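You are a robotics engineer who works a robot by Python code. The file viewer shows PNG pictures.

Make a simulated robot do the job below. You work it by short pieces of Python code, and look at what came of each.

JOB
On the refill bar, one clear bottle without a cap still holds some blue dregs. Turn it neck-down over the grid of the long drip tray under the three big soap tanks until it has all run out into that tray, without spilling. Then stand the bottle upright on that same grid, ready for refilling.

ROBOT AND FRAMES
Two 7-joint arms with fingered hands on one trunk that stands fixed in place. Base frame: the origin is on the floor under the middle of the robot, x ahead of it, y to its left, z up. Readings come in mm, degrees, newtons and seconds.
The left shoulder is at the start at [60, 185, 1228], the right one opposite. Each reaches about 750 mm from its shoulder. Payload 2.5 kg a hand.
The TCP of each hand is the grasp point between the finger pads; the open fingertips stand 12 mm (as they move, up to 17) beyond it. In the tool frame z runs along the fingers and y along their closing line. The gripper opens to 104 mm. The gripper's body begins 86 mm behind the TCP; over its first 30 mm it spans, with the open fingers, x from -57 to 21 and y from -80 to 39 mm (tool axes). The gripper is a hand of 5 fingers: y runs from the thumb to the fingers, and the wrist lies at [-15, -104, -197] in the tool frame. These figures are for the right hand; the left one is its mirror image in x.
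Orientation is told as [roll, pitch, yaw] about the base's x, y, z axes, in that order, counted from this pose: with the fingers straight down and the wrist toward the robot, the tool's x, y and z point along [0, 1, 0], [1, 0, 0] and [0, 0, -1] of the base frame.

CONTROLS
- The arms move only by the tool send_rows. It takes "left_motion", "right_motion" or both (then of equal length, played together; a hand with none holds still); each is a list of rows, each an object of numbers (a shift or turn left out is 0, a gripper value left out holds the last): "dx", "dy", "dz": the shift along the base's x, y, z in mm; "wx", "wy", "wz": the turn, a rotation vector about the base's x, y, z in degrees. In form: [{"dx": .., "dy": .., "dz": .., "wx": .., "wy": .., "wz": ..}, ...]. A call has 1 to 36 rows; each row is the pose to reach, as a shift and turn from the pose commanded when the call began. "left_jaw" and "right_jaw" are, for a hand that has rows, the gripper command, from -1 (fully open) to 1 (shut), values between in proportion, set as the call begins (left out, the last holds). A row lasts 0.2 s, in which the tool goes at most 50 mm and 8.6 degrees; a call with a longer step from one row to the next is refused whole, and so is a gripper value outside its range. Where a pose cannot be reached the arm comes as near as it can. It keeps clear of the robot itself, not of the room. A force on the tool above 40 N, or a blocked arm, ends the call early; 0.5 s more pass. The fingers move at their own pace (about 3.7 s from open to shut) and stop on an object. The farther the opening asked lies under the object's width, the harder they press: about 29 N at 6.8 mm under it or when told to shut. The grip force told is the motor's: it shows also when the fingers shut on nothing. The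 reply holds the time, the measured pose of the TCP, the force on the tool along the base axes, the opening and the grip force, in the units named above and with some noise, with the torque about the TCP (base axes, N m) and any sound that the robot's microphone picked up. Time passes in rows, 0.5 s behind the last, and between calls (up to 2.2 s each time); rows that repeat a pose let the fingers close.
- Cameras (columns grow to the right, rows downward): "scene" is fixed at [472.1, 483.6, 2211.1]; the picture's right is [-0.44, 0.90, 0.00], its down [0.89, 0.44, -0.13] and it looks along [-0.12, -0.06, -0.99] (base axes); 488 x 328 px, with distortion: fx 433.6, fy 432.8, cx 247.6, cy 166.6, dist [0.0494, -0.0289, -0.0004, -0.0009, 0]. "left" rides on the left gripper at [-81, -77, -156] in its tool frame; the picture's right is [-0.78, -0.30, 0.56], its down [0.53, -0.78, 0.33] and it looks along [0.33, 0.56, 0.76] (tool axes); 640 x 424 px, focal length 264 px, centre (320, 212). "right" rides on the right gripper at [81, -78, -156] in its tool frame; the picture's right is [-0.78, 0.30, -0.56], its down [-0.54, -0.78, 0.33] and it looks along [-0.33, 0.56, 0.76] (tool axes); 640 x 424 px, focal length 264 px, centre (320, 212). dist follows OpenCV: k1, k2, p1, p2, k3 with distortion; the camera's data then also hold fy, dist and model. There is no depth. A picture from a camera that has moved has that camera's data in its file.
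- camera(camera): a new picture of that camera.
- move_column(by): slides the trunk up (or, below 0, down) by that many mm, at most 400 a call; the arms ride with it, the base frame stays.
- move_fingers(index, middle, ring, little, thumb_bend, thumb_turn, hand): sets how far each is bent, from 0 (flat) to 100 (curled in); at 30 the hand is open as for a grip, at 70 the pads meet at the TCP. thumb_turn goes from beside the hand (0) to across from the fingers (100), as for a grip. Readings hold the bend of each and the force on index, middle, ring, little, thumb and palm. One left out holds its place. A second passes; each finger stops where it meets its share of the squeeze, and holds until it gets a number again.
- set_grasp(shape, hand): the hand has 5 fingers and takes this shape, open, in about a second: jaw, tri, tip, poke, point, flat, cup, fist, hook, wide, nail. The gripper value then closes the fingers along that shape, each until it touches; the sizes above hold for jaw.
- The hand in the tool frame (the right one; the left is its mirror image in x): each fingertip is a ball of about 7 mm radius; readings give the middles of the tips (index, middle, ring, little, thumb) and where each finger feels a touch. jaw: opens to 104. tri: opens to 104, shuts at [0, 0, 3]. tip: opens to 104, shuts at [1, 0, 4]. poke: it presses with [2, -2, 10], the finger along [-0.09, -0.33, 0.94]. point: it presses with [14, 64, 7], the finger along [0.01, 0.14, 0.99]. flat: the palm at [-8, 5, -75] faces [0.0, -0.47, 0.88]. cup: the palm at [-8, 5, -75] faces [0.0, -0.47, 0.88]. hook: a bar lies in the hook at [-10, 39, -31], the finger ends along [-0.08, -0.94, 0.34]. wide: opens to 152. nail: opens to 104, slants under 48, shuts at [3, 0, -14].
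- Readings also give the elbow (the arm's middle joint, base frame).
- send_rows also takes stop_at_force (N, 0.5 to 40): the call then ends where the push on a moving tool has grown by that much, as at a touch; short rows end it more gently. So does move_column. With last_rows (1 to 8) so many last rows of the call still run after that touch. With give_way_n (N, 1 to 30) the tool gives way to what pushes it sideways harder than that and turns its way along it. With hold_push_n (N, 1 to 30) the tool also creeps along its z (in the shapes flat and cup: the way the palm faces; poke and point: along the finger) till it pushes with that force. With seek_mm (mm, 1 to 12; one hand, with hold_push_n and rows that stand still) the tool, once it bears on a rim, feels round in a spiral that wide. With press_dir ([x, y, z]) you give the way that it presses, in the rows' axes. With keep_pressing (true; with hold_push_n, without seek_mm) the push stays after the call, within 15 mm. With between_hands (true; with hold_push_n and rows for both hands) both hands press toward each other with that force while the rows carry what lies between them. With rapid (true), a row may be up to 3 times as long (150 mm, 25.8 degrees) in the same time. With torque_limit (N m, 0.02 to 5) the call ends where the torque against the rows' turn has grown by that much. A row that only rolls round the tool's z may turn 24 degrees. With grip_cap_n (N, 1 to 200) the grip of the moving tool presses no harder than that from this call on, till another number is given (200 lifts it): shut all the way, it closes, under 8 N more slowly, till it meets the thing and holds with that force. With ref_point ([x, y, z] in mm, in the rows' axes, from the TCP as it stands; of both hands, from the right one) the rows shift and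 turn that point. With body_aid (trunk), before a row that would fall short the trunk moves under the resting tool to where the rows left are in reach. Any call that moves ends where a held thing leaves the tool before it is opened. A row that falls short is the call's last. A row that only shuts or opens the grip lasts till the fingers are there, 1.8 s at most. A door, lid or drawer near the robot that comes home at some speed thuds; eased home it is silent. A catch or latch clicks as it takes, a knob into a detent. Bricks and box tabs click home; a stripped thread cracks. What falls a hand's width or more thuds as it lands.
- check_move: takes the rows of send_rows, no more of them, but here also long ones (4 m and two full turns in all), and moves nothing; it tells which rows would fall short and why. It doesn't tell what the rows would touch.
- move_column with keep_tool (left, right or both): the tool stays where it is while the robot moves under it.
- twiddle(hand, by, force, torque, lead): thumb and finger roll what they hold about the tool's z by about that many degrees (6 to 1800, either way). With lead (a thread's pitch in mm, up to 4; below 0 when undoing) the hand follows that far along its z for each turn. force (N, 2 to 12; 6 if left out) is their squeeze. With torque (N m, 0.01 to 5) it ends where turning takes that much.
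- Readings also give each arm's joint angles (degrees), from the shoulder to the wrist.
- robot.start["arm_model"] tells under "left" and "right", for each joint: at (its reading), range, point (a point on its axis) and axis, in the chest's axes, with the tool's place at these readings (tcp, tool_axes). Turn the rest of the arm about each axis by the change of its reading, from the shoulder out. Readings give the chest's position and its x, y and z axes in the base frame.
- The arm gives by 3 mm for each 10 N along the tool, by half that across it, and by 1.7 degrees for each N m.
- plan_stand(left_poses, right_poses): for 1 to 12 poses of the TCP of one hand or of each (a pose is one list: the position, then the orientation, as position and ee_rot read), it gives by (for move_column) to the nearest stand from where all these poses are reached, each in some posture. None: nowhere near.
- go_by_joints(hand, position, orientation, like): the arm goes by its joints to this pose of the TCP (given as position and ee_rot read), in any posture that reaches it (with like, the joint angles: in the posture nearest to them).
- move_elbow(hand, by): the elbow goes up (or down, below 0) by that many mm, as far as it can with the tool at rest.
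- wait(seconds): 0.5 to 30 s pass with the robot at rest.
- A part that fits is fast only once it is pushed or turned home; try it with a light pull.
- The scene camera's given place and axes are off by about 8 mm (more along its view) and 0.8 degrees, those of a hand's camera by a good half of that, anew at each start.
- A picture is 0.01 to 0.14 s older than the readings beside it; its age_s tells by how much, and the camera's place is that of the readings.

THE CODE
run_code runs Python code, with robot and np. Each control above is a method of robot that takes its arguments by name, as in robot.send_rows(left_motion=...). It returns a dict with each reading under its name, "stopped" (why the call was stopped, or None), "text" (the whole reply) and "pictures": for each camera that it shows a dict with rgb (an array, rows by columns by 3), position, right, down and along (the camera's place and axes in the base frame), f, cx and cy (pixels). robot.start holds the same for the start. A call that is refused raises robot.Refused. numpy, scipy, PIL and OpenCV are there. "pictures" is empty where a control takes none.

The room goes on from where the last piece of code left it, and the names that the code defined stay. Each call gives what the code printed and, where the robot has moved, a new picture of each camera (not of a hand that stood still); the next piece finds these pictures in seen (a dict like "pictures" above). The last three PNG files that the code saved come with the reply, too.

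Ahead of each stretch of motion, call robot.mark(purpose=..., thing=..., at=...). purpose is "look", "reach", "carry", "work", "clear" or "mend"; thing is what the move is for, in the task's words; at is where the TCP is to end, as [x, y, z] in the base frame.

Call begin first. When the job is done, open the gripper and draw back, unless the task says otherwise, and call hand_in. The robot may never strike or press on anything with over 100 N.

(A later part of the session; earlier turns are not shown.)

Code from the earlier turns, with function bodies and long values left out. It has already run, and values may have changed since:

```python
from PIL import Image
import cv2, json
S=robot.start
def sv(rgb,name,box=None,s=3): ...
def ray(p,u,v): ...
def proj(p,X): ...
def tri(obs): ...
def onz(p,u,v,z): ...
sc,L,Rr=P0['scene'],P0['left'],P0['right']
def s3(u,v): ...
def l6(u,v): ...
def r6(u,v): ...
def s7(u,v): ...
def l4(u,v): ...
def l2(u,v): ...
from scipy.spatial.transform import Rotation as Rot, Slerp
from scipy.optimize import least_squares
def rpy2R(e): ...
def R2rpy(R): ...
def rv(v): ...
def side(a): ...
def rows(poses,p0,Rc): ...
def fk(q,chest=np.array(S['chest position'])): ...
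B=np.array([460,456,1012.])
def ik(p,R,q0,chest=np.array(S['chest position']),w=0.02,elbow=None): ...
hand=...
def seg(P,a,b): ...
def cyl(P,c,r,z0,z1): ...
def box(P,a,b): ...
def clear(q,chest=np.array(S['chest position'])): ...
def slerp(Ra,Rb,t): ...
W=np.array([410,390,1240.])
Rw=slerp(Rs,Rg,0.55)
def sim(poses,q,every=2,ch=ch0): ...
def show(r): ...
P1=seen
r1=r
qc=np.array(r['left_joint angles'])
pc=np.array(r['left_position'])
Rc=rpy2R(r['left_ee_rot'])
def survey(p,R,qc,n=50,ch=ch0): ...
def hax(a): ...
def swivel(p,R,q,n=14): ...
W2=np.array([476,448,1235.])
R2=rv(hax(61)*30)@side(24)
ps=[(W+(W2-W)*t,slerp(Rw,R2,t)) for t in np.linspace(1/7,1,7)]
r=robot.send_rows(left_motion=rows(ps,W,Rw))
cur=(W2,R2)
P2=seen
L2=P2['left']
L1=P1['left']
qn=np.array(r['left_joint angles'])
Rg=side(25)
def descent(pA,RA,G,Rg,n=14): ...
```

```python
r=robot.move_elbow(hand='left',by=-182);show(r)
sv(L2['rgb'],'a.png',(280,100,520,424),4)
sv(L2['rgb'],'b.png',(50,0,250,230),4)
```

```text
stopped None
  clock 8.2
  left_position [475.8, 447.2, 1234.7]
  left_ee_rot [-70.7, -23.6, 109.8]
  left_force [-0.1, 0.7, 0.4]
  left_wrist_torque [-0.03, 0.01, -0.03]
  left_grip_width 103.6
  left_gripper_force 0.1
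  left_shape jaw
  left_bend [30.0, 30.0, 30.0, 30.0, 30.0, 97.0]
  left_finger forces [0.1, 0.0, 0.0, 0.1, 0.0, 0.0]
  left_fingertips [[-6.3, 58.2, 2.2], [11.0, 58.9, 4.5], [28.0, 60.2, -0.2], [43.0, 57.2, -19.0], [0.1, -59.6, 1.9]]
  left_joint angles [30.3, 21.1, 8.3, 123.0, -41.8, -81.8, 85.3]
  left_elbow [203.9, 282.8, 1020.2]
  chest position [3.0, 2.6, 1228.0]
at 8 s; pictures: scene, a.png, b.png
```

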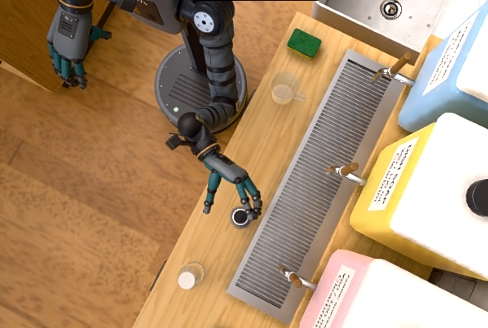

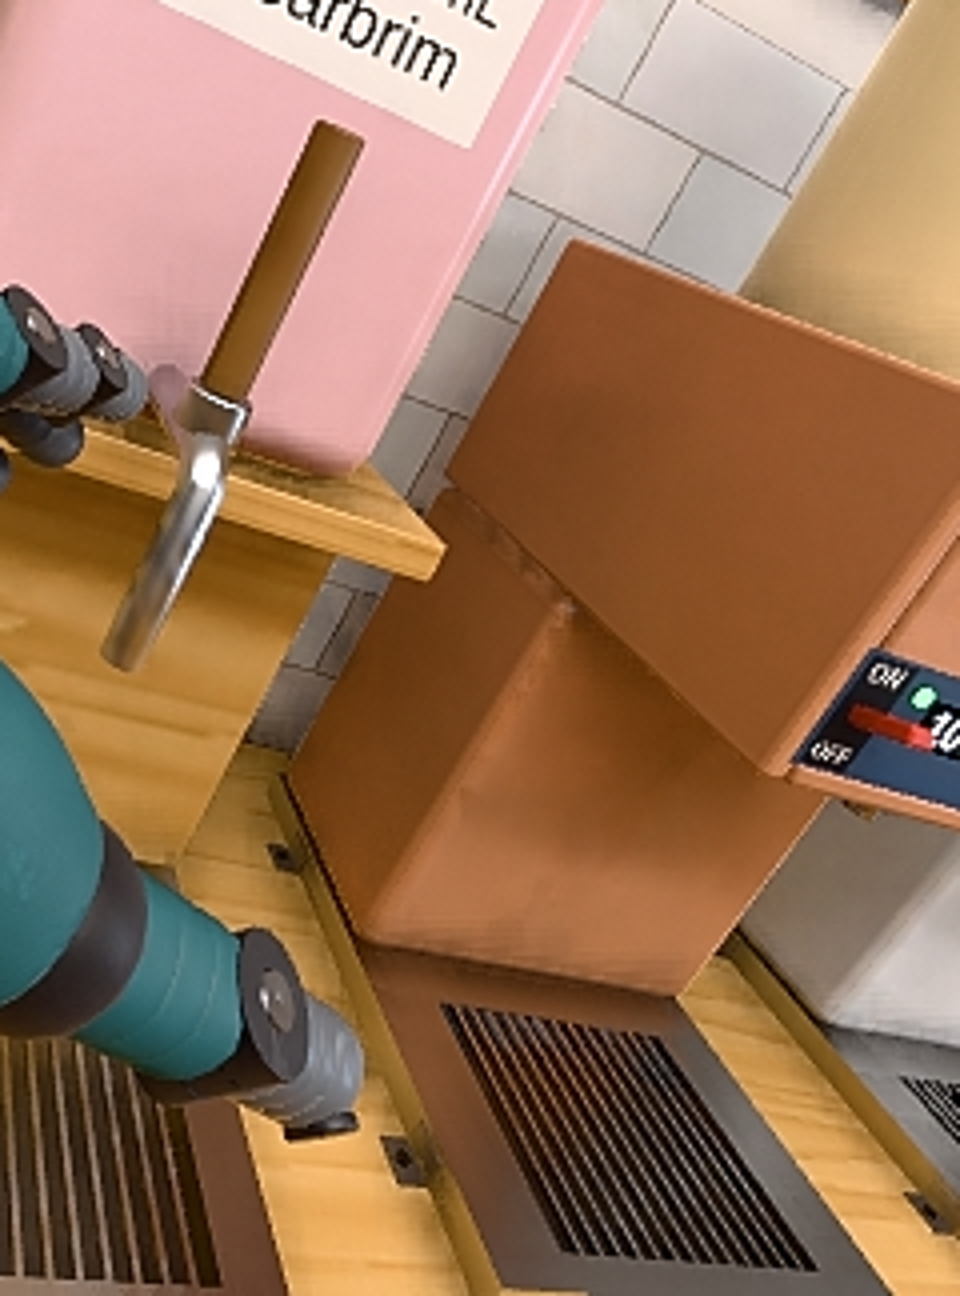

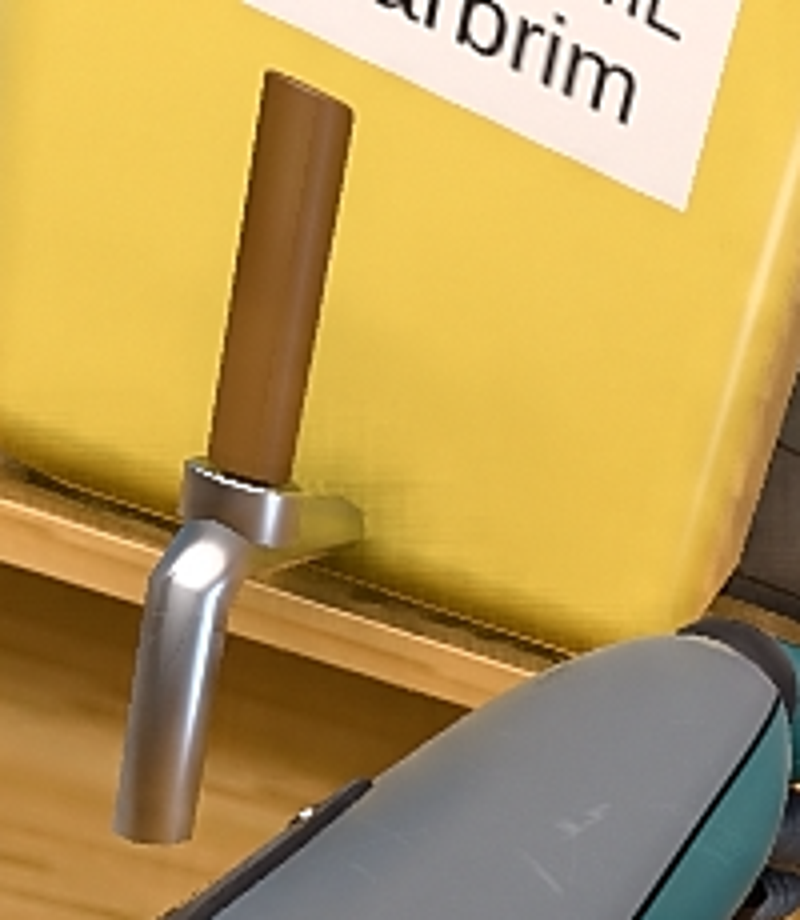

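```python
r3=r
for p,n in ((sc,0),(L,1),(L1,1),(L2,1),(Rr,2)): p['id']=n
def a1(u,v): return (L1,220+u/6-.5,230+v/6-.5)
def a2(u,v): return (L2,280+u/4-.5,100+v/4-.5)
def b2(u,v): return (L2,50+u/4-.5,v/4-.5)
OBS=dict(ring=[(sc,220+495/24-.5,196+503/24-.5),(L,322+297/16-.5,215+324/16-.5),(L2,235.2,413.3)],
 cap=[s3(559,841),l6(272,208),r6(848,148),a1(995,173)],
 tc=[s7(186,1068),l6(257,478),r6(533,270),a1(633,351)],
 gc=[s7(247,1018),l6(250,537),r6(420,278),a1(556,378),a2(222,1286)],
 gc2=[s7(566,1181),l6(38,685)],
 st=[r6(703,110),a1(740,192),a2(503,1287),l6(166,347)],
 sg=[r6(740,42),a1(765,127),a2(563,1252)],
 h2=[s7(1083,183),b2(311,93)],h3=[s7(686,1006),a2(340,131),(L1,232,77.5)],
 hb2=[l4(338,765),b2(247,473)],
 t2=[l4(550,735),b2(153,832)],t3=[l4(440,213),a2(120,660)],
 shelf=[a2(445,545),(L1,279,153)])
def fix(p,c):
    c=c[6*p['id']:6*p['id']+6];A=np.c_[p['right'],p['down'],p['along']];A2=A@rv(c[3:])
    q=dict(p);q['position']=p['position']+A@c[:3];q['right'],q['down'],q['along']=A2.T;return q
def bundle():
    names=list(OBS);X0=np.array([tri(OBS[n])[0] for n in names])
    sig=np.r_[5,5,9,.5,.5,.5,3,3,3,.3,.3,.3,3,3,3,.3,.3,.3]
    def f(x):
        c=x[:18];X=x[18:].reshape(-1,3);r=list(c/sig)
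        for n,Xi in zip(names,X):
            for p,u,v in OBS[n]: r+=list((proj(fix(p,c),Xi)-[u,v])/0.6)
        return r
    s=least_squares(f,np.r_[np.zeros(18),X0.ravel()],loss='soft_l1')
    print(s.x[:18].reshape(3,6),np.sqrt(np.mean(s.fun[18:]**2))*.6)
    for n,Xi in zip(names,s.x[18:].reshape(-1,3)): print(n,Xi)
    return s.x[:18]
C=bundle()
print('bottom',onz(fix(L1,C),220+352/6-.5,230+975/6-.5,927),onz(fix(L,C),*l6(530,790)[1:],927))
for z in (1075,1080,1085,1090):print(onz(fix(L2,C),241.5,399.5,z))
```

```text
[[  4.7  -0.4 -27.5  -0.9   0.2  -0.4]
 [ -4.    3.4  14.9   0.2   0.1  -0.2]
 [ -2.2   1.   -0.6  -0.1  -0.2  -0.1]] 0.3867584711312472
ring [ 473.6  473.5 1040.5]
cap [ 686.3  421.4 1064. ]
tc [692.7 535.3 909.4]
gc [662.6 549.8 909.1]
gc2 [661.  700.5 909. ]
st [813.4 558.7 902.7]
sg [845.7 566.6 915.2]
h2 [ 269.4  644.6 1326.5]
h3 [ 541.7  644.1 1326.3]
hb2 [ 269.8  641.4 1232.3]
t2 [ 266.6  629.2 1127.6]
t3 [ 542.2  625.3 1128.5]
shelf [ 690.   692.1 1186.8]
bottom [456.7 461.5 927. ] [456.3 464.8 927. ]
[ 469.6  463.6 1075. ]
[ 468.3  460.3 1080. ]
[ 467.  457. 1085.]
[ 465.7  453.7 1090. ]
at 8 s; pictures: none, as the robot has not moved
```

```python
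def bundle(extra=None):
    names=list(OBS);X0=np.array([tri(OBS[n])[0] for n in names])
    pics=[]
    for n in names:
        for p,u,v in OBS[n]:
            if p['id']==1 and not any(p is k for k in pics): pics.append(p)
    sig=np.r_[5,5,9,.5,.5,.5,3,3,4,.3,.3,.3,3,3,4,.3,.3,.3,np.tile([1,1,1,.15,.15,.15],len(pics))];m=len(sig)
    def cam(p,c):
        q=fix(p,c)
        for i,k in enumerate(pics):
            if k is p: q['id']=3+i;q=fix(q,c)
        return q
    def f(x):
        c=x[:m];X=x[m:].reshape(-1,3);r=list(c/sig)
        for n,Xi in zip(names,X):
            for p,u,v in OBS[n]: r+=list((proj(cam(p,c),Xi)-[u,v])/0.8)
        return r
    s=least_squares(f,np.r_[np.zeros(m),X0.ravel()])
    print(s.x[:m].reshape(-1,6),np.sqrt(np.mean(s.fun[m:]**2))*.8)
    cov=np.linalg.inv(s.jac.T@s.jac);sd=np.sqrt(np.diag(cov))[m:].reshape(-1,3)
    for n,Xi,d in zip(names,s.x[m:].reshape(-1,3),sd): print(n,Xi,d,[proj(cam(p,s.x),Xi)-[u,v] for p,u,v in OBS[n]])
    return s.x[:18]
C=bundle()
for p,rr in ((L,S),(L1,r1),(L2,r3)):
    R=rpy2R(rr['left_ee_rot']);print(R.T@(p['position']-rr['left_position']),R.T@p['along']*100,p['f'])
```

```text
[[  1.7  -0.6 -11.8  -0.5   0.1  -0.4]
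 [ -2.4  -1.1   6.4   0.1   0.2  -0. ]
 [ -1.1   0.8  -0.8  -0.1  -0.2  -0.1]
 [ -0.5  -0.1   0.2  -0.    0.    0.1]
 [ -0.7  -0.4  -0.1   0.1  -0.1  -0.1]
 [  0.9   0.3   0.3  -0.1   0.2  -0. ]] 0.3110929271037978
ring [ 468.1  464.3 1053.9] [2.4 3.3 5.9] [array([0.1, 0.1]), array([ 0.8, -0. ]), array([ 0.1, -0.2])]
cap [ 674.7  412.8 1077.6] [4.4 2.8 5.2] [array([-0.2, -0. ]), array([-0.3,  0.4]), array([0.1, 0.2]), array([ 0.1, -0.2])]
tc [680.2 523.4 927.7] [4.9 3.9 7.4] [array([-0.3,  0.2]), array([-0.2, -0.1]), array([-0.4,  0. ]), array([0.3, 0.2])]
gc [651.1 537.6 927.5] [4.5 4.  7.3] [array([-0. ,  0.3]), array([ 0.2, -0.2]), array([-0. , -0.3]), array([ 0.4, -0. ]), array([-0.5,  0.1])]
gc2 [648.5 684.  930. ] [4.7 5.3 8.6] [array([ 0.2, -0. ]), array([ 0.1, -0.2])]
st [795.3 544.7 923.6] [11.1  7.  11.7] [array([0.2, 0.4]), array([-0. , -0.4]), array([ 0. , -0.3]), array([0.4, 0.2])]
sg [825.3 551.7 936.7] [13.5  8.3 12.6] [array([-0. , -0.2]), array([0. , 0.2]), array([-0. ,  0.1])]
h2 [ 268.7  631.7 1334.2] [2.1 4.  2.8] [array([ 0. , -0.5]), array([0.2, 0.1])]
h3 [ 535.2  631.6 1333.9] [2.5 3.6 2.7] [array([0.2, 0.1]), array([-0.2, -0.3]), array([0.4, 0.2])]
hb2 [ 267.6  631.9 1241.1] [1.8 3.4 3.2] [array([-0.5, -0.3]), array([-0.3,  0.2])]
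t2 [ 264.2  619.6 1137.4] [1.9 3.6 4. ] [array([-1.1, -0.4]), array([-0.4,  0.4])]
t3 [ 536.6  615.  1138.9] [3.4 5.5 5. ] [array([0.7, 0.7]), array([ 0.5, -0.3])]
shelf [ 679.2  676.8 1197.5] [8.  9.2 4.6] [array([ 0.2, -0.2]), array([-0.1,  0.3])]
[ -80.9  -77.1 -154.2] [33.2 55.4 76.3] 264.4
[ -80.6  -77.4 -155.9] [33.4 55.5 76.2] 264.4
[ -83.2  -76.8 -154.2] [33.3 55.7 76.1] 264.4
at 8 s; pictures: none, as the robot has not moved
```

```python
Rg=side(20)
pre=np.array([466,462,1055.])-65*Rg[:,2]
n=9
ps=[(W2+(pre-W2)*np.array([1-(1-t)**1.6,1-(1-t)**1.6,t]),slerp(R2,Rg,min(1,t*1.4))) for t in np.linspace(1/n,1,n)]
sim(ps,np.array(r3['left_joint angles']),3)
c=robot.check_move(left_motion=rows(ps,*cur));print(c['text'])
if 'every row' in c['text']:
    r=robot.send_rows(left_motion=rows(ps,*cur));show(r);cur=ps[-1];r4=r
```

```text
[ 442.1  444.1 1175. ] [ 11.7  13.4  15.8 129.7 -43.2 -69.8 104.5] 0.0 [131.6 253.4 976.9] [83, 69, 112, 143, 201, 35, 186]
[ 417.2  441.2 1115. ] [ -2.7   3.6  21.  129.5 -47.8 -53.  127.1] 0.0 [ 65.7 209.9 959.2] [53, 89, 129, 152, 209, 65, 111]
[ 404.9  439.8 1055. ] [ -9.8  -3.   23.2 122.9 -58.9 -40.3 143.1] 0.0 [ 31.9 179.4 959.5] [48, 98, 140, 172, 211, 65, 50]
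every row is in reach
left fingertips at the last pose, as now bent (base frame): [[388.0, 495.0, 1061.0], [388.0, 497.0, 1044.0], [384.0, 496.0, 1027.0], [368.0, 487.0, 1012.0], [427.0, 385.0, 1055.0]]
stopped None
  clock 11.0
  left_position [403.0, 439.6, 1054.9]
  left_ee_rot [-89.9, 0.1, 109.8]
  left_force [0.2, 0.8, 0.4]
  left_wrist_torque [-0.04, 0.03, 0.0]
  left_grip_width 103.6
  left_gripper_force 0.0
  left_shape jaw
  left_bend [30.0, 30.0, 30.0, 30.0, 30.0, 97.0]
  left_finger forces [0.0, 0.1, 0.0, 0.0, 0.0, 0.0]
  left_fingertips [[-6.3, 58.2, 2.2], [11.0, 58.9, 4.5], [28.0, 60.2, -0.2], [43.0, 57.2, -19.0], [0.1, -59.6, 1.9]]
  left_joint angles [-15.9, 13.1, 13.7, 124.1, -58.2, -55.6, 155.1]
  left_elbow [6.9, 252.6, 967.9]
  chest position [2.8, 0.9, 1228.0]
at 11 s; pictures: scene, left
```

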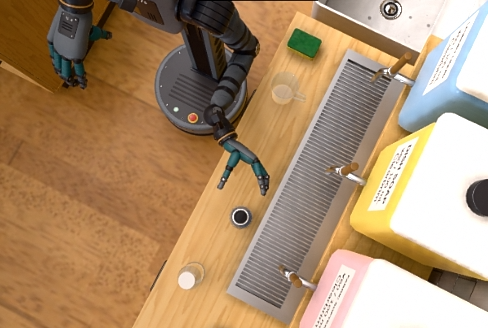

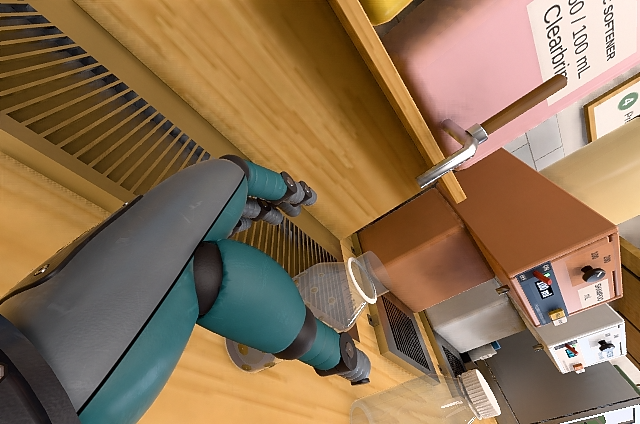

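```python
P3=seen;L3=P3['left'];L3['id']=1
sv(L3['rgb'],'a.png',(210,220,410,400),7)
sv(L3['rgb'],'b.png',(320,40,640,424),3)
sv(P3['scene']['rgb'],'c.png',(200,140,290,240),11)
```

```text
at 11 s; pictures: a.png, b.png, c.png
```

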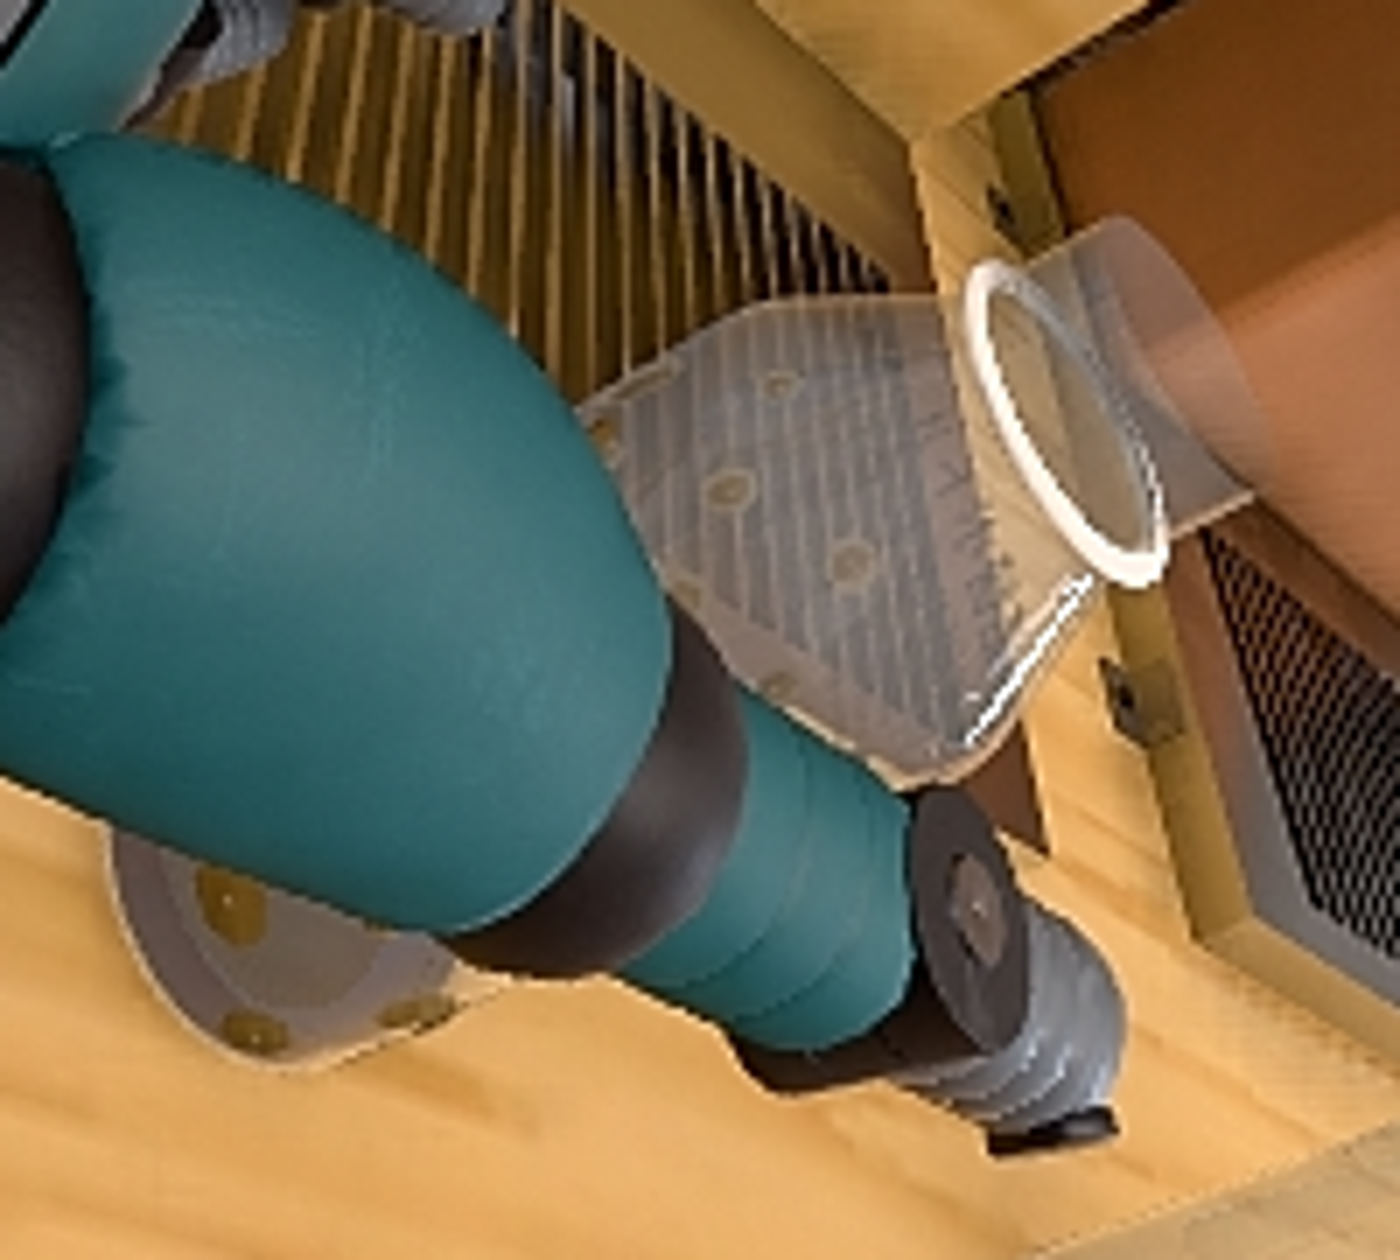

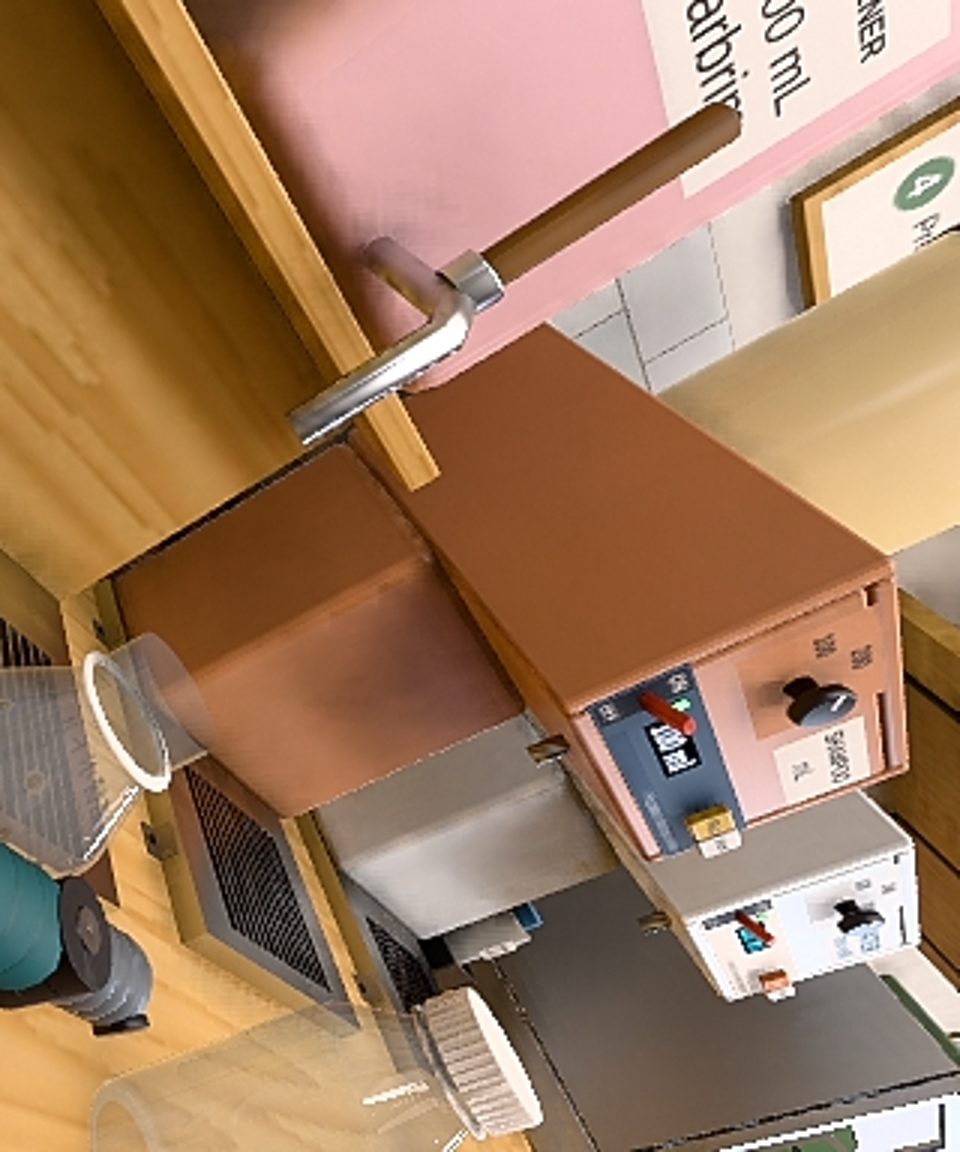

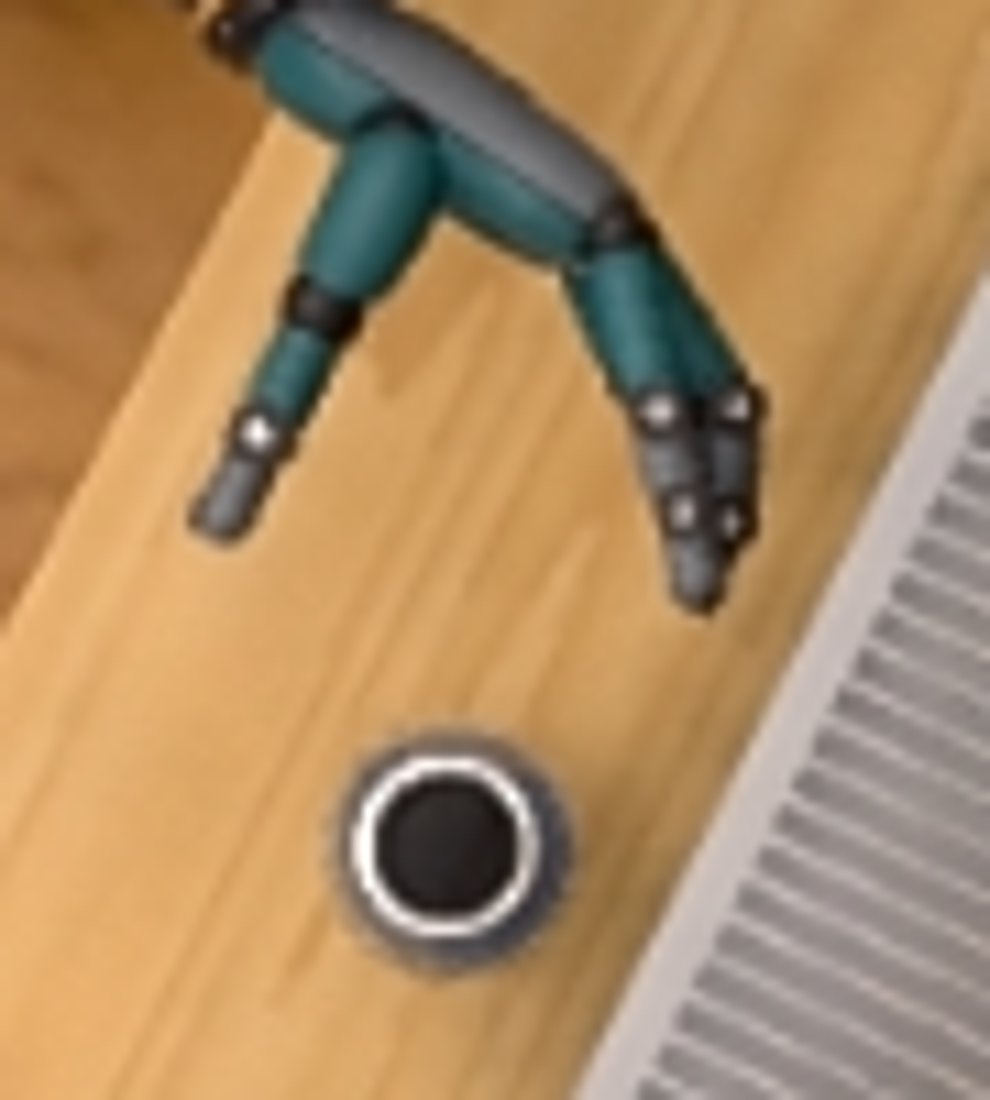

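```python
def a3(u,v): return (L3,210+u/7-.5,220+v/7-.5)
def b3(u,v): return (L3,320+u/3-.5,40+v/3-.5)
OBS['ring'].append(a3(1068,422));OBS['tc'].append(a3(1050,855));OBS['gc2'].append(a3(893,277));OBS['st'].append(a3(1255,912));OBS['sg'].append(a3(1312,905))
OBS['h3'].append(b3(730,113));OBS['t3'].append(b3(296,428));OBS['shelf'].append(b3(440,475));OBS['cap'].append(b3(503,1057))
C=bundle()
R4=rpy2R(r4['left_ee_rot']);p4=np.array(r4['left_position'])
scf=fix(sc,C)
for i,(u,v) in ((0,(694,583)),(4,(222,515))):
    X=p4+R4@np.array(r4['left_fingertips'][i]);print(X,onz(scf,200+u/11-.5,140+v/11-.5,X[2]))
print('ring',onz(scf,200+446/11-.5,140+846/11-.5,1056))
L3f=fix(L3,C)
```

```text
[[  2.1  -1.5 -12.5  -0.7   0.1  -0.5]
 [ -1.3  -0.8   8.1   0.    0.    0. ]
 [ -0.4   1.9   0.4  -0.1  -0.3  -0. ]
 [ -0.4  -0.2   0.2   0.    0.1   0.2]
 [ -0.8  -0.3  -0.4   0.1  -0.2  -0.1]
 [  0.4  -0.    0.9  -0.   -0.    0. ]
 [  0.6   0.5  -0.1  -0.1   0.1  -0.1]] 0.37826598888587903
ring [ 469.3  465.6 1051.2] [1.8 2.2 2.4] [array([ 0.2, -0.2]), array([ 0.7, -0.1]), array([ 0.2, -0.1]), array([-0. , -0.1])]
cap [ 679.2  414.  1071.5] [2.9 2.3 2.5] [array([-0.4,  0.3]), array([0. , 0.3]), array([0.5, 0.7]), array([0.4, 0.4]), array([ 0.2, -1. ])]
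tc [683.4 526.2 921.7] [3.4 2.9 3.8] [array([-0.1,  0.2]), array([-0.2,  0.1]), array([-0.5, -0. ]), array([0.4, 0.2]), array([0.1, 0.2])]
gc [654.  540.3 921.9] [3.3 3.2 4.6] [array([0.2, 0.3]), array([ 0.3, -0.1]), array([-0.1, -0.4]), array([ 0.5, -0.1]), array([-0.5,  0.2])]
gc2 [651.7 686.2 925.8] [3.3 3.9 4. ] [array([-0.1,  0.1]), array([ 0.2, -0.5]), array([-0.2, -0.4])]
st [797.4 546.7 919.9] [5.2 3.6 4.6] [array([-0.2,  0.2]), array([ 0.3, -0.6]), array([-0. , -0.4]), array([0.4, 0.3]), array([-0.1,  0.5])]
sg [840.9 561.7 920.7] [6.  4.  4.8] [array([ 0.2, -0.3]), array([-0.5,  0.2]), array([-0.1,  0.1]), array([0.2, 0.2])]
h2 [ 269.4  632.6 1333.1] [2.1 3.5 2.6] [array([ 0. , -0.4]), array([0.1, 0. ])]
h3 [ 535.7  633.  1332.6] [1.9 2.8 2.2] [array([ 0.3, -0.2]), array([-0.4, -0.7]), array([ 0.1, -0. ]), array([0.1, 0.8])]
hb2 [ 268.2  632.4 1239.9] [1.7 2.8 2.7] [array([-0.7, -0.4]), array([-0.4,  0.3])]
t2 [ 264.6  620.1 1136.2] [1.8 3.1 3.2] [array([-1.1, -0.4]), array([-0.4,  0.4])]
t3 [ 536.5  615.4 1138. ] [2.1 3.1 2.3] [array([0.6, 0.8]), array([ 0.4, -0.6]), array([0.1, 0.4])]
shelf [ 687.1  686.4 1192. ] [3.8 4.5 2.4] [array([0.5, 0.3]), array([-0.5,  0.3]), array([ 0.1, -0.4])]
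[ 385.4  495.1 1061.1] [ 385.7  490.2 1061.1]
[ 425.   384.2 1054.9] [ 422.7  379.4 1054.9]
ring [ 469.9  465.2 1056. ]
at 11 s; pictures: none, as the robot has not moved
```

```python
c0=np.array([469.3,465.6])
def prof(u,v):
    o,d=ray(L3f,*a3(u,v)[1:]);t=(c0-o[:2])@d[:2]/(d[:2]@d[:2]);X=o+t*d;return np.linalg.norm(X[:2]-c0).round(1),X[2].round(1)
for n,uv in dict(topL=(1108,214),topR=(1275,480),ringL=(985,260),ringR=(1150,588),shL=(755,300),shR=(985,760),bodyL=(580,402),bodyR=(480,1003),botR=(310,1072)).items(): print(n,prof(*uv))
im=np.array(Image.fromarray(L3['rgb']).crop((210,220,410,400)).resize((1400,1260),Image.BICUBIC))
for z,rad in ((903,31),(1020,32),(1051,22),(1069,19)):
    th=np.linspace(0,2*np.pi,60);uv=proj(L3f,np.c_[c0[0]+rad*np.cos(th),c0[1]+rad*np.sin(th),np.full(60,z)])
    cv2.polylines(im,[((uv+.5-[210,220])*7).astype(np.int32)],True,(255,0,0),1)
Image.fromarray(im).save('a.png')
for n,(u,v) in dict(g1=(706,856),g2=(842,925),g3=(1045,177),g4=(1175,238)).items(): print(n,onz(scf,*s3(u,v)[1:],923))
print('jug',onz(scf,282,94.3,903),'edge',onz(scf,*s3(700,400)[1:],903))
print('grid edges',onz(L3f,0,112,923),onz(L3f,130,195,923),onz(L3f,55,27,923),onz(L3f,205,152,923),'riser',onz(L3f,75,0,923))
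```

```text
topL (np.float64(19.7), np.float64(1069.8))
topR (np.float64(17.6), np.float64(1071.2))
ringL (np.float64(22.6), np.float64(1052.6))
ringR (np.float64(22.1), np.float64(1050.7))
shL (np.float64(33.6), np.float64(1021.7))
shR (np.float64(31.6), np.float64(1021.0))
bodyL (np.float64(34.2), np.float64(990.1))
bodyR (np.float64(31.7), np.float64(932.6))
botR (np.float64(30.2), np.float64(898.1))
g1 [652.9 539.4 923. ]
g2 [651.1 685.9 923. ]
g3 [-117.1  539.6  923. ]
g4 [-118.1  686.5  923. ]
jug [ 71.3 406.8 903. ] edge [250.2 325.6 903. ]
grid edges [198.3 542.5 923. ] [296.3 539.  923. ] [142.6 694.1 923. ] [333.8 689.2 923. ] riser [112.4 781.  923. ]
at 11 s; pictures: a.png
```

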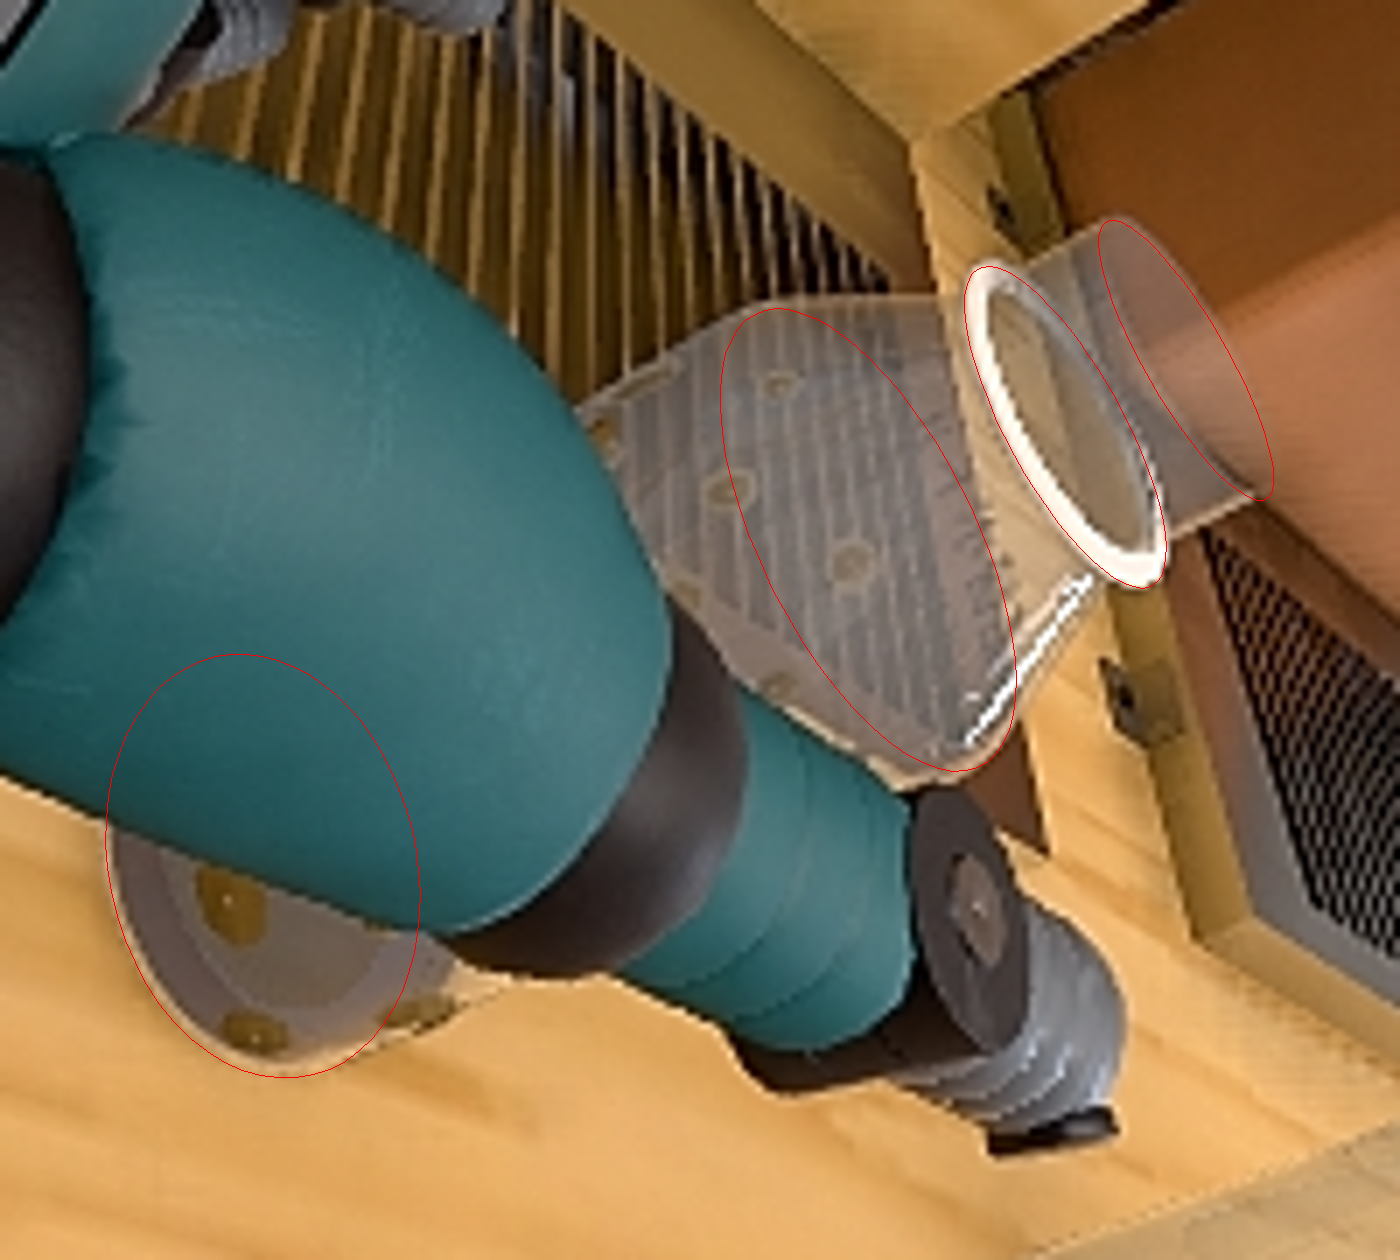

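```python
def clear(q,chest=np.array(S['chest position'])):
    p,R,pts=fk(q,chest)
    H=p+hand@R.T
    A=np.r_[np.linspace(pts[1],pts[3],6),np.linspace(pts[3],pts[5],8),[pts[6]]]
    P=np.r_[H,A];r=np.r_[np.zeros(len(H)),np.full(len(A),42)]
    d=dict(jug=cyl(P,(71,407),42,902,997),
      taps=np.min([cyl(P,(x,622),20,1135,1340) for x in (-5,265,536)],0),shelf=box(P,(-200,680,1170),(700,1000,1600)),riser=box(P,(-200,765,900),(700,1000,1600)),
      cnt=box(P,(-500,323,0),(2000,1000,903)),tray=box(P,(-145,524,0),(685,780,923)))
    return {k:int((v-r).min()) for k,v in d.items()}
Bc=np.array([470,467.5,998.]);G=Bc+4*Rg[:,2]
pA=cur[0];c1=np.array([*(pA[:2]+10*Rg[:2,2]),998])
ps=[((1-t)**2*pA+2*t*(1-t)*c1+t*t*G,Rg) for t in (.15,.33,.52,.7,.85,.95,1)]
sim(ps,np.array(r4['left_joint angles']),1)
c=robot.check_move(left_motion=rows(ps,*cur));print(c['text'])
if 'every row' in c['text']:
    robot.mark(purpose='reach',thing='clear bottle with blue dregs',at=G.round().tolist())
    r=robot.send_rows(left_motion=rows(ps,*cur));show(r);cur=ps[-1];r5=r;print(G)
```

```text
[ 408.9  441.3 1039.2] [-15.   12.5  12.9 119.3 -61.5 -53.8 159.3] 0.0 [ 10.8 248.3 970. ] [67, 149, 196, 250, 58, 58]
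[ 416.6  444.5 1023.6] [-13.8  12.4  12.4 114.8 -64.3 -52.3 163.1] 0.0 [ 16.3 247.6 968.9] [67, 159, 203, 247, 58, 43]
[ 428.2  449.3 1011.1] [-11.5  12.7  11.9 109.9 -66.3 -51.1 166.2] 0.0 [ 26.9 249.  967.7] [66, 170, 207, 242, 50, 30]
[ 442.6  455.5 1003.1] [ -8.4  13.3  11.5 105.1 -67.4 -50.2 168.1] 0.0 [ 41.  251.8 967. ] [65, 163, 208, 236, 42, 22]
[457.1 461.7 999.3] [ -5.2  14.1  11.2 100.8 -67.9 -49.5 169.2] 0.0 [ 55.6 255.1 967.3] [63, 155, 206, 230, 38, 18]
[467.9 466.4 998.1] [ -2.8  14.7  10.9  97.9 -68.1 -48.9 169.7] 0.0 [ 66.7 257.7 968. ] [62, 148, 203, 225, 37, 17]
[473.8 468.9 998. ] [ -1.5  15.   10.8  96.4 -68.1 -48.7 169.9] 0.0 [ 72.7 259.1 968.7] [62, 145, 202, 222, 37, 17]
every row is in reach
left fingertips at the last pose, as now bent (base frame): [[457.0, 524.0, 1004.0], [457.0, 526.0, 987.0], [453.0, 525.0, 970.0], [436.0, 516.0, 955.0], [496.0, 414.0, 998.0]]
stopped None
  clock 12.8
  left_position [474.4, 468.7, 998.6]
  left_ee_rot [-89.9, 0.0, 109.8]
  left_force [-0.4, -0.2, -0.2]
  left_wrist_torque [0.03, -0.01, 0.01]
  left_grip_width 103.6
  left_gripper_force 0.0
  left_shape jaw
  left_bend [30.0, 30.0, 30.0, 30.0, 30.0, 97.0]
  left_finger forces [0.0, 0.0, 0.0, 0.1, 0.1, 0.0]
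  left_fingertips [[-6.3, 58.2, 2.2], [11.0, 58.9, 4.5], [28.0, 60.2, -0.2], [43.0, 57.2, -19.0], [0.1, -59.6, 1.9]]
  left_joint angles [-2.2, 14.7, 11.3, 97.8, -67.8, -48.5, 169.0]
  left_elbow [68.8, 260.1, 968.1]
  chest position [3.6, 1.2, 1227.3]
[473.8 468.9 998. ]
at 13 s; pictures: scene, left
```

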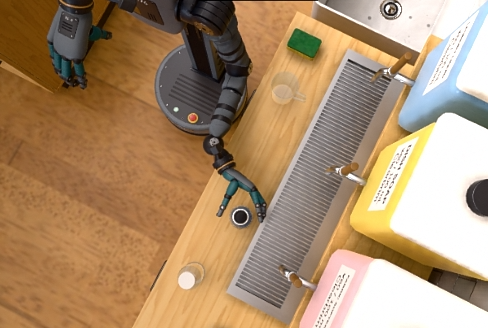

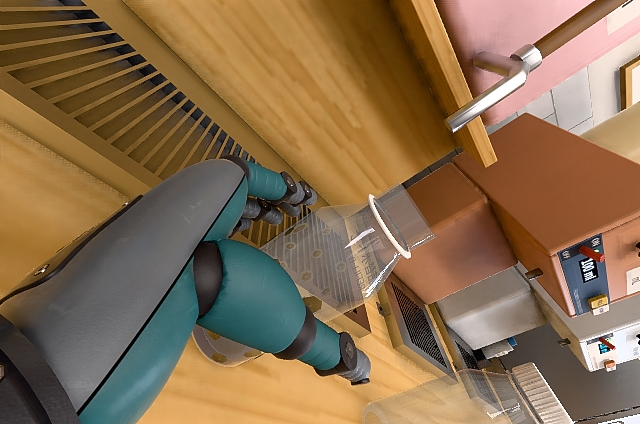

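```python
P5=seen;L5=P5['left'];L5['id']=1
sv(P5['scene']['rgb'],'a.png',(205,160,285,240),13)
sv(L5['rgb'],'b.png',(180,160,460,400),5)
```

```text
at 13 s; pictures: a.png, b.png
```

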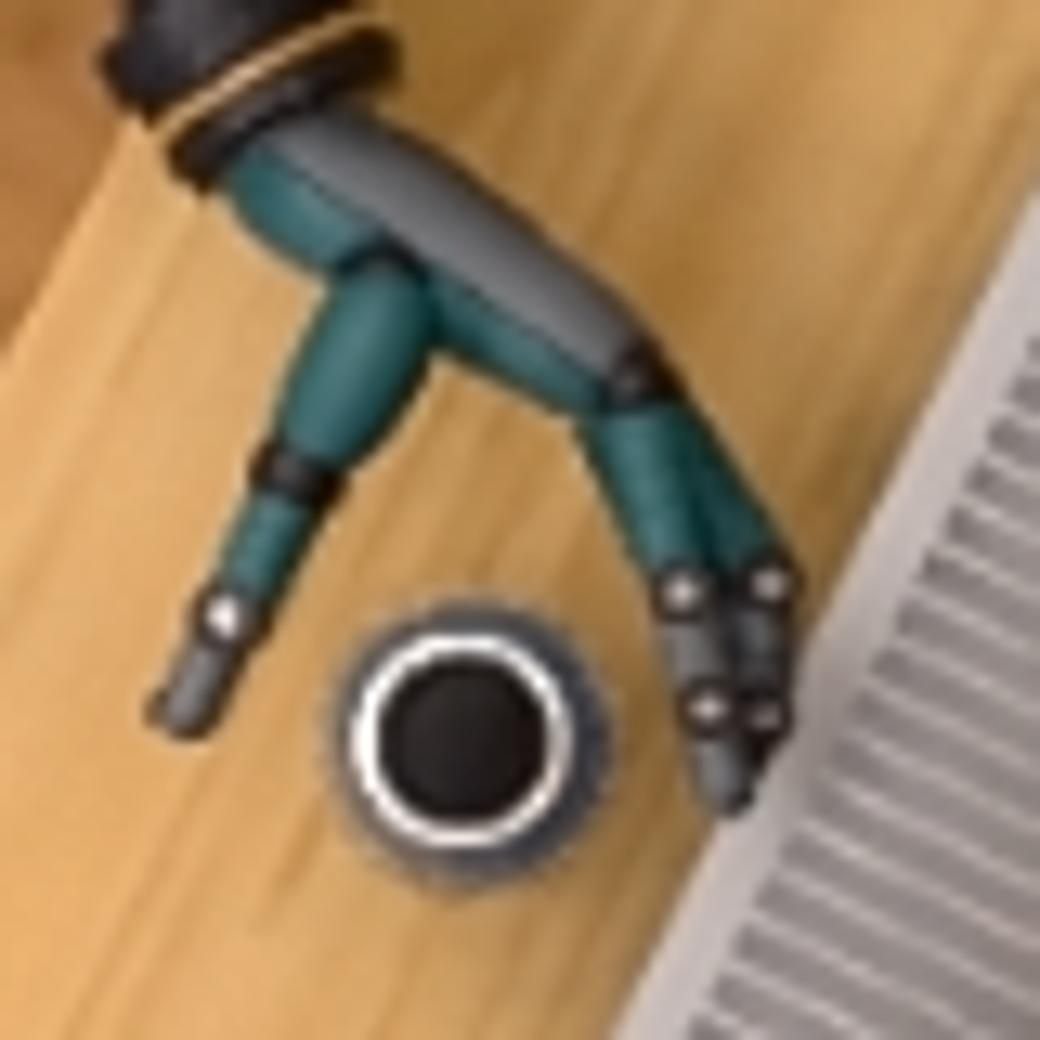

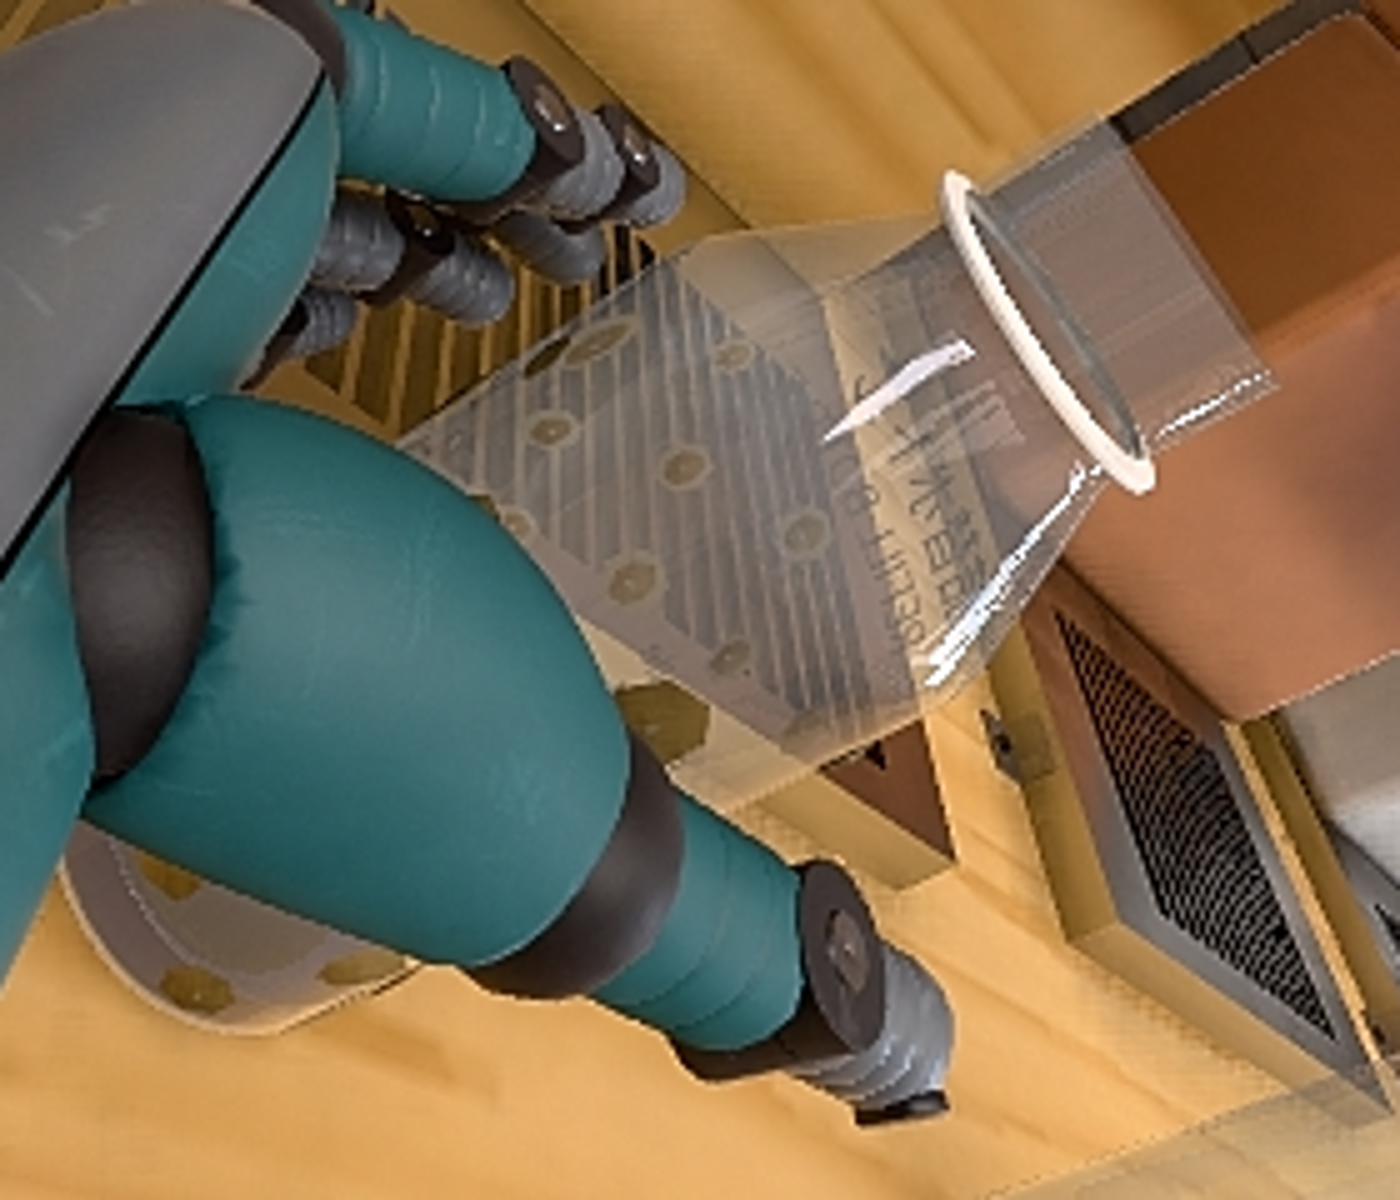

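```python
G2=cur[0]+1.5*Rg[:,1]+2.5*Rg[:,2]
ps=[(G2,Rg)]*9
r=robot.send_rows(left_motion=rows(ps,*cur),left_jaw=1,grip_cap_n=14);show(r);cur=ps[-1];r6=r
print(r['text'])
```

```text
stopped None
  clock 15.1
  left_position [474.8, 471.8, 998.3]
  left_ee_rot [-89.9, -0.2, 109.6]
  left_force [0.1, 0.4, 0.9]
  left_mean force [-0.01, 0.14, 0.2]
  left_wrist_torque [0.06, 0.01, 0.01]
  left_grip_width 57.5
  left_gripper_force 13.6
  left_shape jaw
  left_bend [48.0, 48.0, 48.0, 51.0, 48.0, 99.0]
  left_finger forces [6.6, 3.0, 1.9, 0.6, 11.8, 0.1]
  left_fingertips [[-6.0, 35.6, 4.2], [11.6, 35.7, 4.7], [28.1, 35.8, 0.2], [42.8, 35.8, -11.7], [-1.3, -35.8, 2.6]]
  left_touch [[-5.5, 30.3, 3.5], [11.4, 30.6, 3.1], [27.4, 31.5, -0.3], [42.8, 30.7, -10.3], [-1.4, -30.6, 3.2]]
  left_joint angles [-1.9, 15.0, 11.5, 97.3, -67.6, -48.1, 169.0]
  left_elbow [71.6, 262.1, 968.7]
  chest position [3.4, 1.1, 1227.3]
clock: 15.1
left_position: [474.8, 471.8, 998.3]
left_ee_rot: [-89.9, -0.2, 109.6]
left_force: [0.1, 0.4, 0.9]
left_mean force: [-0.01, 0.14, 0.2]
left_wrist_torque: [0.06, 0.01, 0.01]
left_grip_width: 57.5
left_gripper_force: 13.6
left_shape: jaw
left_bend: [48.0, 48.0, 48.0, 51.0, 48.0, 99.0]
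left_finger forces: [6.6, 3.0, 1.9, 0.6, 11.8, 0.1]
left_fingertips: [[-6.0, 35.6, 4.2], [11.6, 35.7, 4.7], [28.1, 35.8, 0.2], [42.8, 35.8, -11.7], [-1.3, -35.8, 2.6]]
left_touch: [[-5.5, 30.3, 3.5], [11.4, 30.6, 3.1], [27.4, 31.5, -0.3], [42.8, 30.7, -10.3], [-1.4, -30.6, 3.2]]
left_joint angles: [-1.9, 15.0, 11.5, 97.3, -67.6, -48.1, 169.0]
left_elbow: [71.6, 262.1, 968.7]
right_position: [319.0, 54.8, 1357.5]
right_ee_rot: [-0.1, 0.1, 0.0]
right_force: [0.6, 0.0, 0.4]
right_mean force: [0.06, 0.18, 0.08]
right_wrist_torque: [-0.03, 0.0, 0.01]
right_grip_width: 103.6
right_gripper_force: 0.0
right_shape: jaw
right_bend: [30.0, 30.0, 30.0, 30.0, 30.0, 97.0]
right_finger forces: [0.0, 0.0, 0.0, 0.0, 0.0, 0.1]
right_fingertips: [[6.5, 58.4, 2.9], [-11.4, 59.6, 4.6], [-27.3, 60.0, -0.7], [-42.5, 56.8, -19.3], [-0.6, -58.6, 2.0]]
right_joint angles: [147.7, 7.0, -80.0, 81.3, 109.1, -104.9, 78.5]
right_elbow: [200.5, -197.9, 1462.1]
left joints allow a turn about the tool's z of: [10.0, -180.0]
trunk travel left (down, up): [-783.0, 67.0]
chest position: [3.4, 1.1, 1227.3]
chest axes: [[1.0, 0.0, -0.0024], [-0.0001, 1.0, -0.0015], [0.0024, 0.0015, 1.0]]
at 15 s; pictures: scene, left
```

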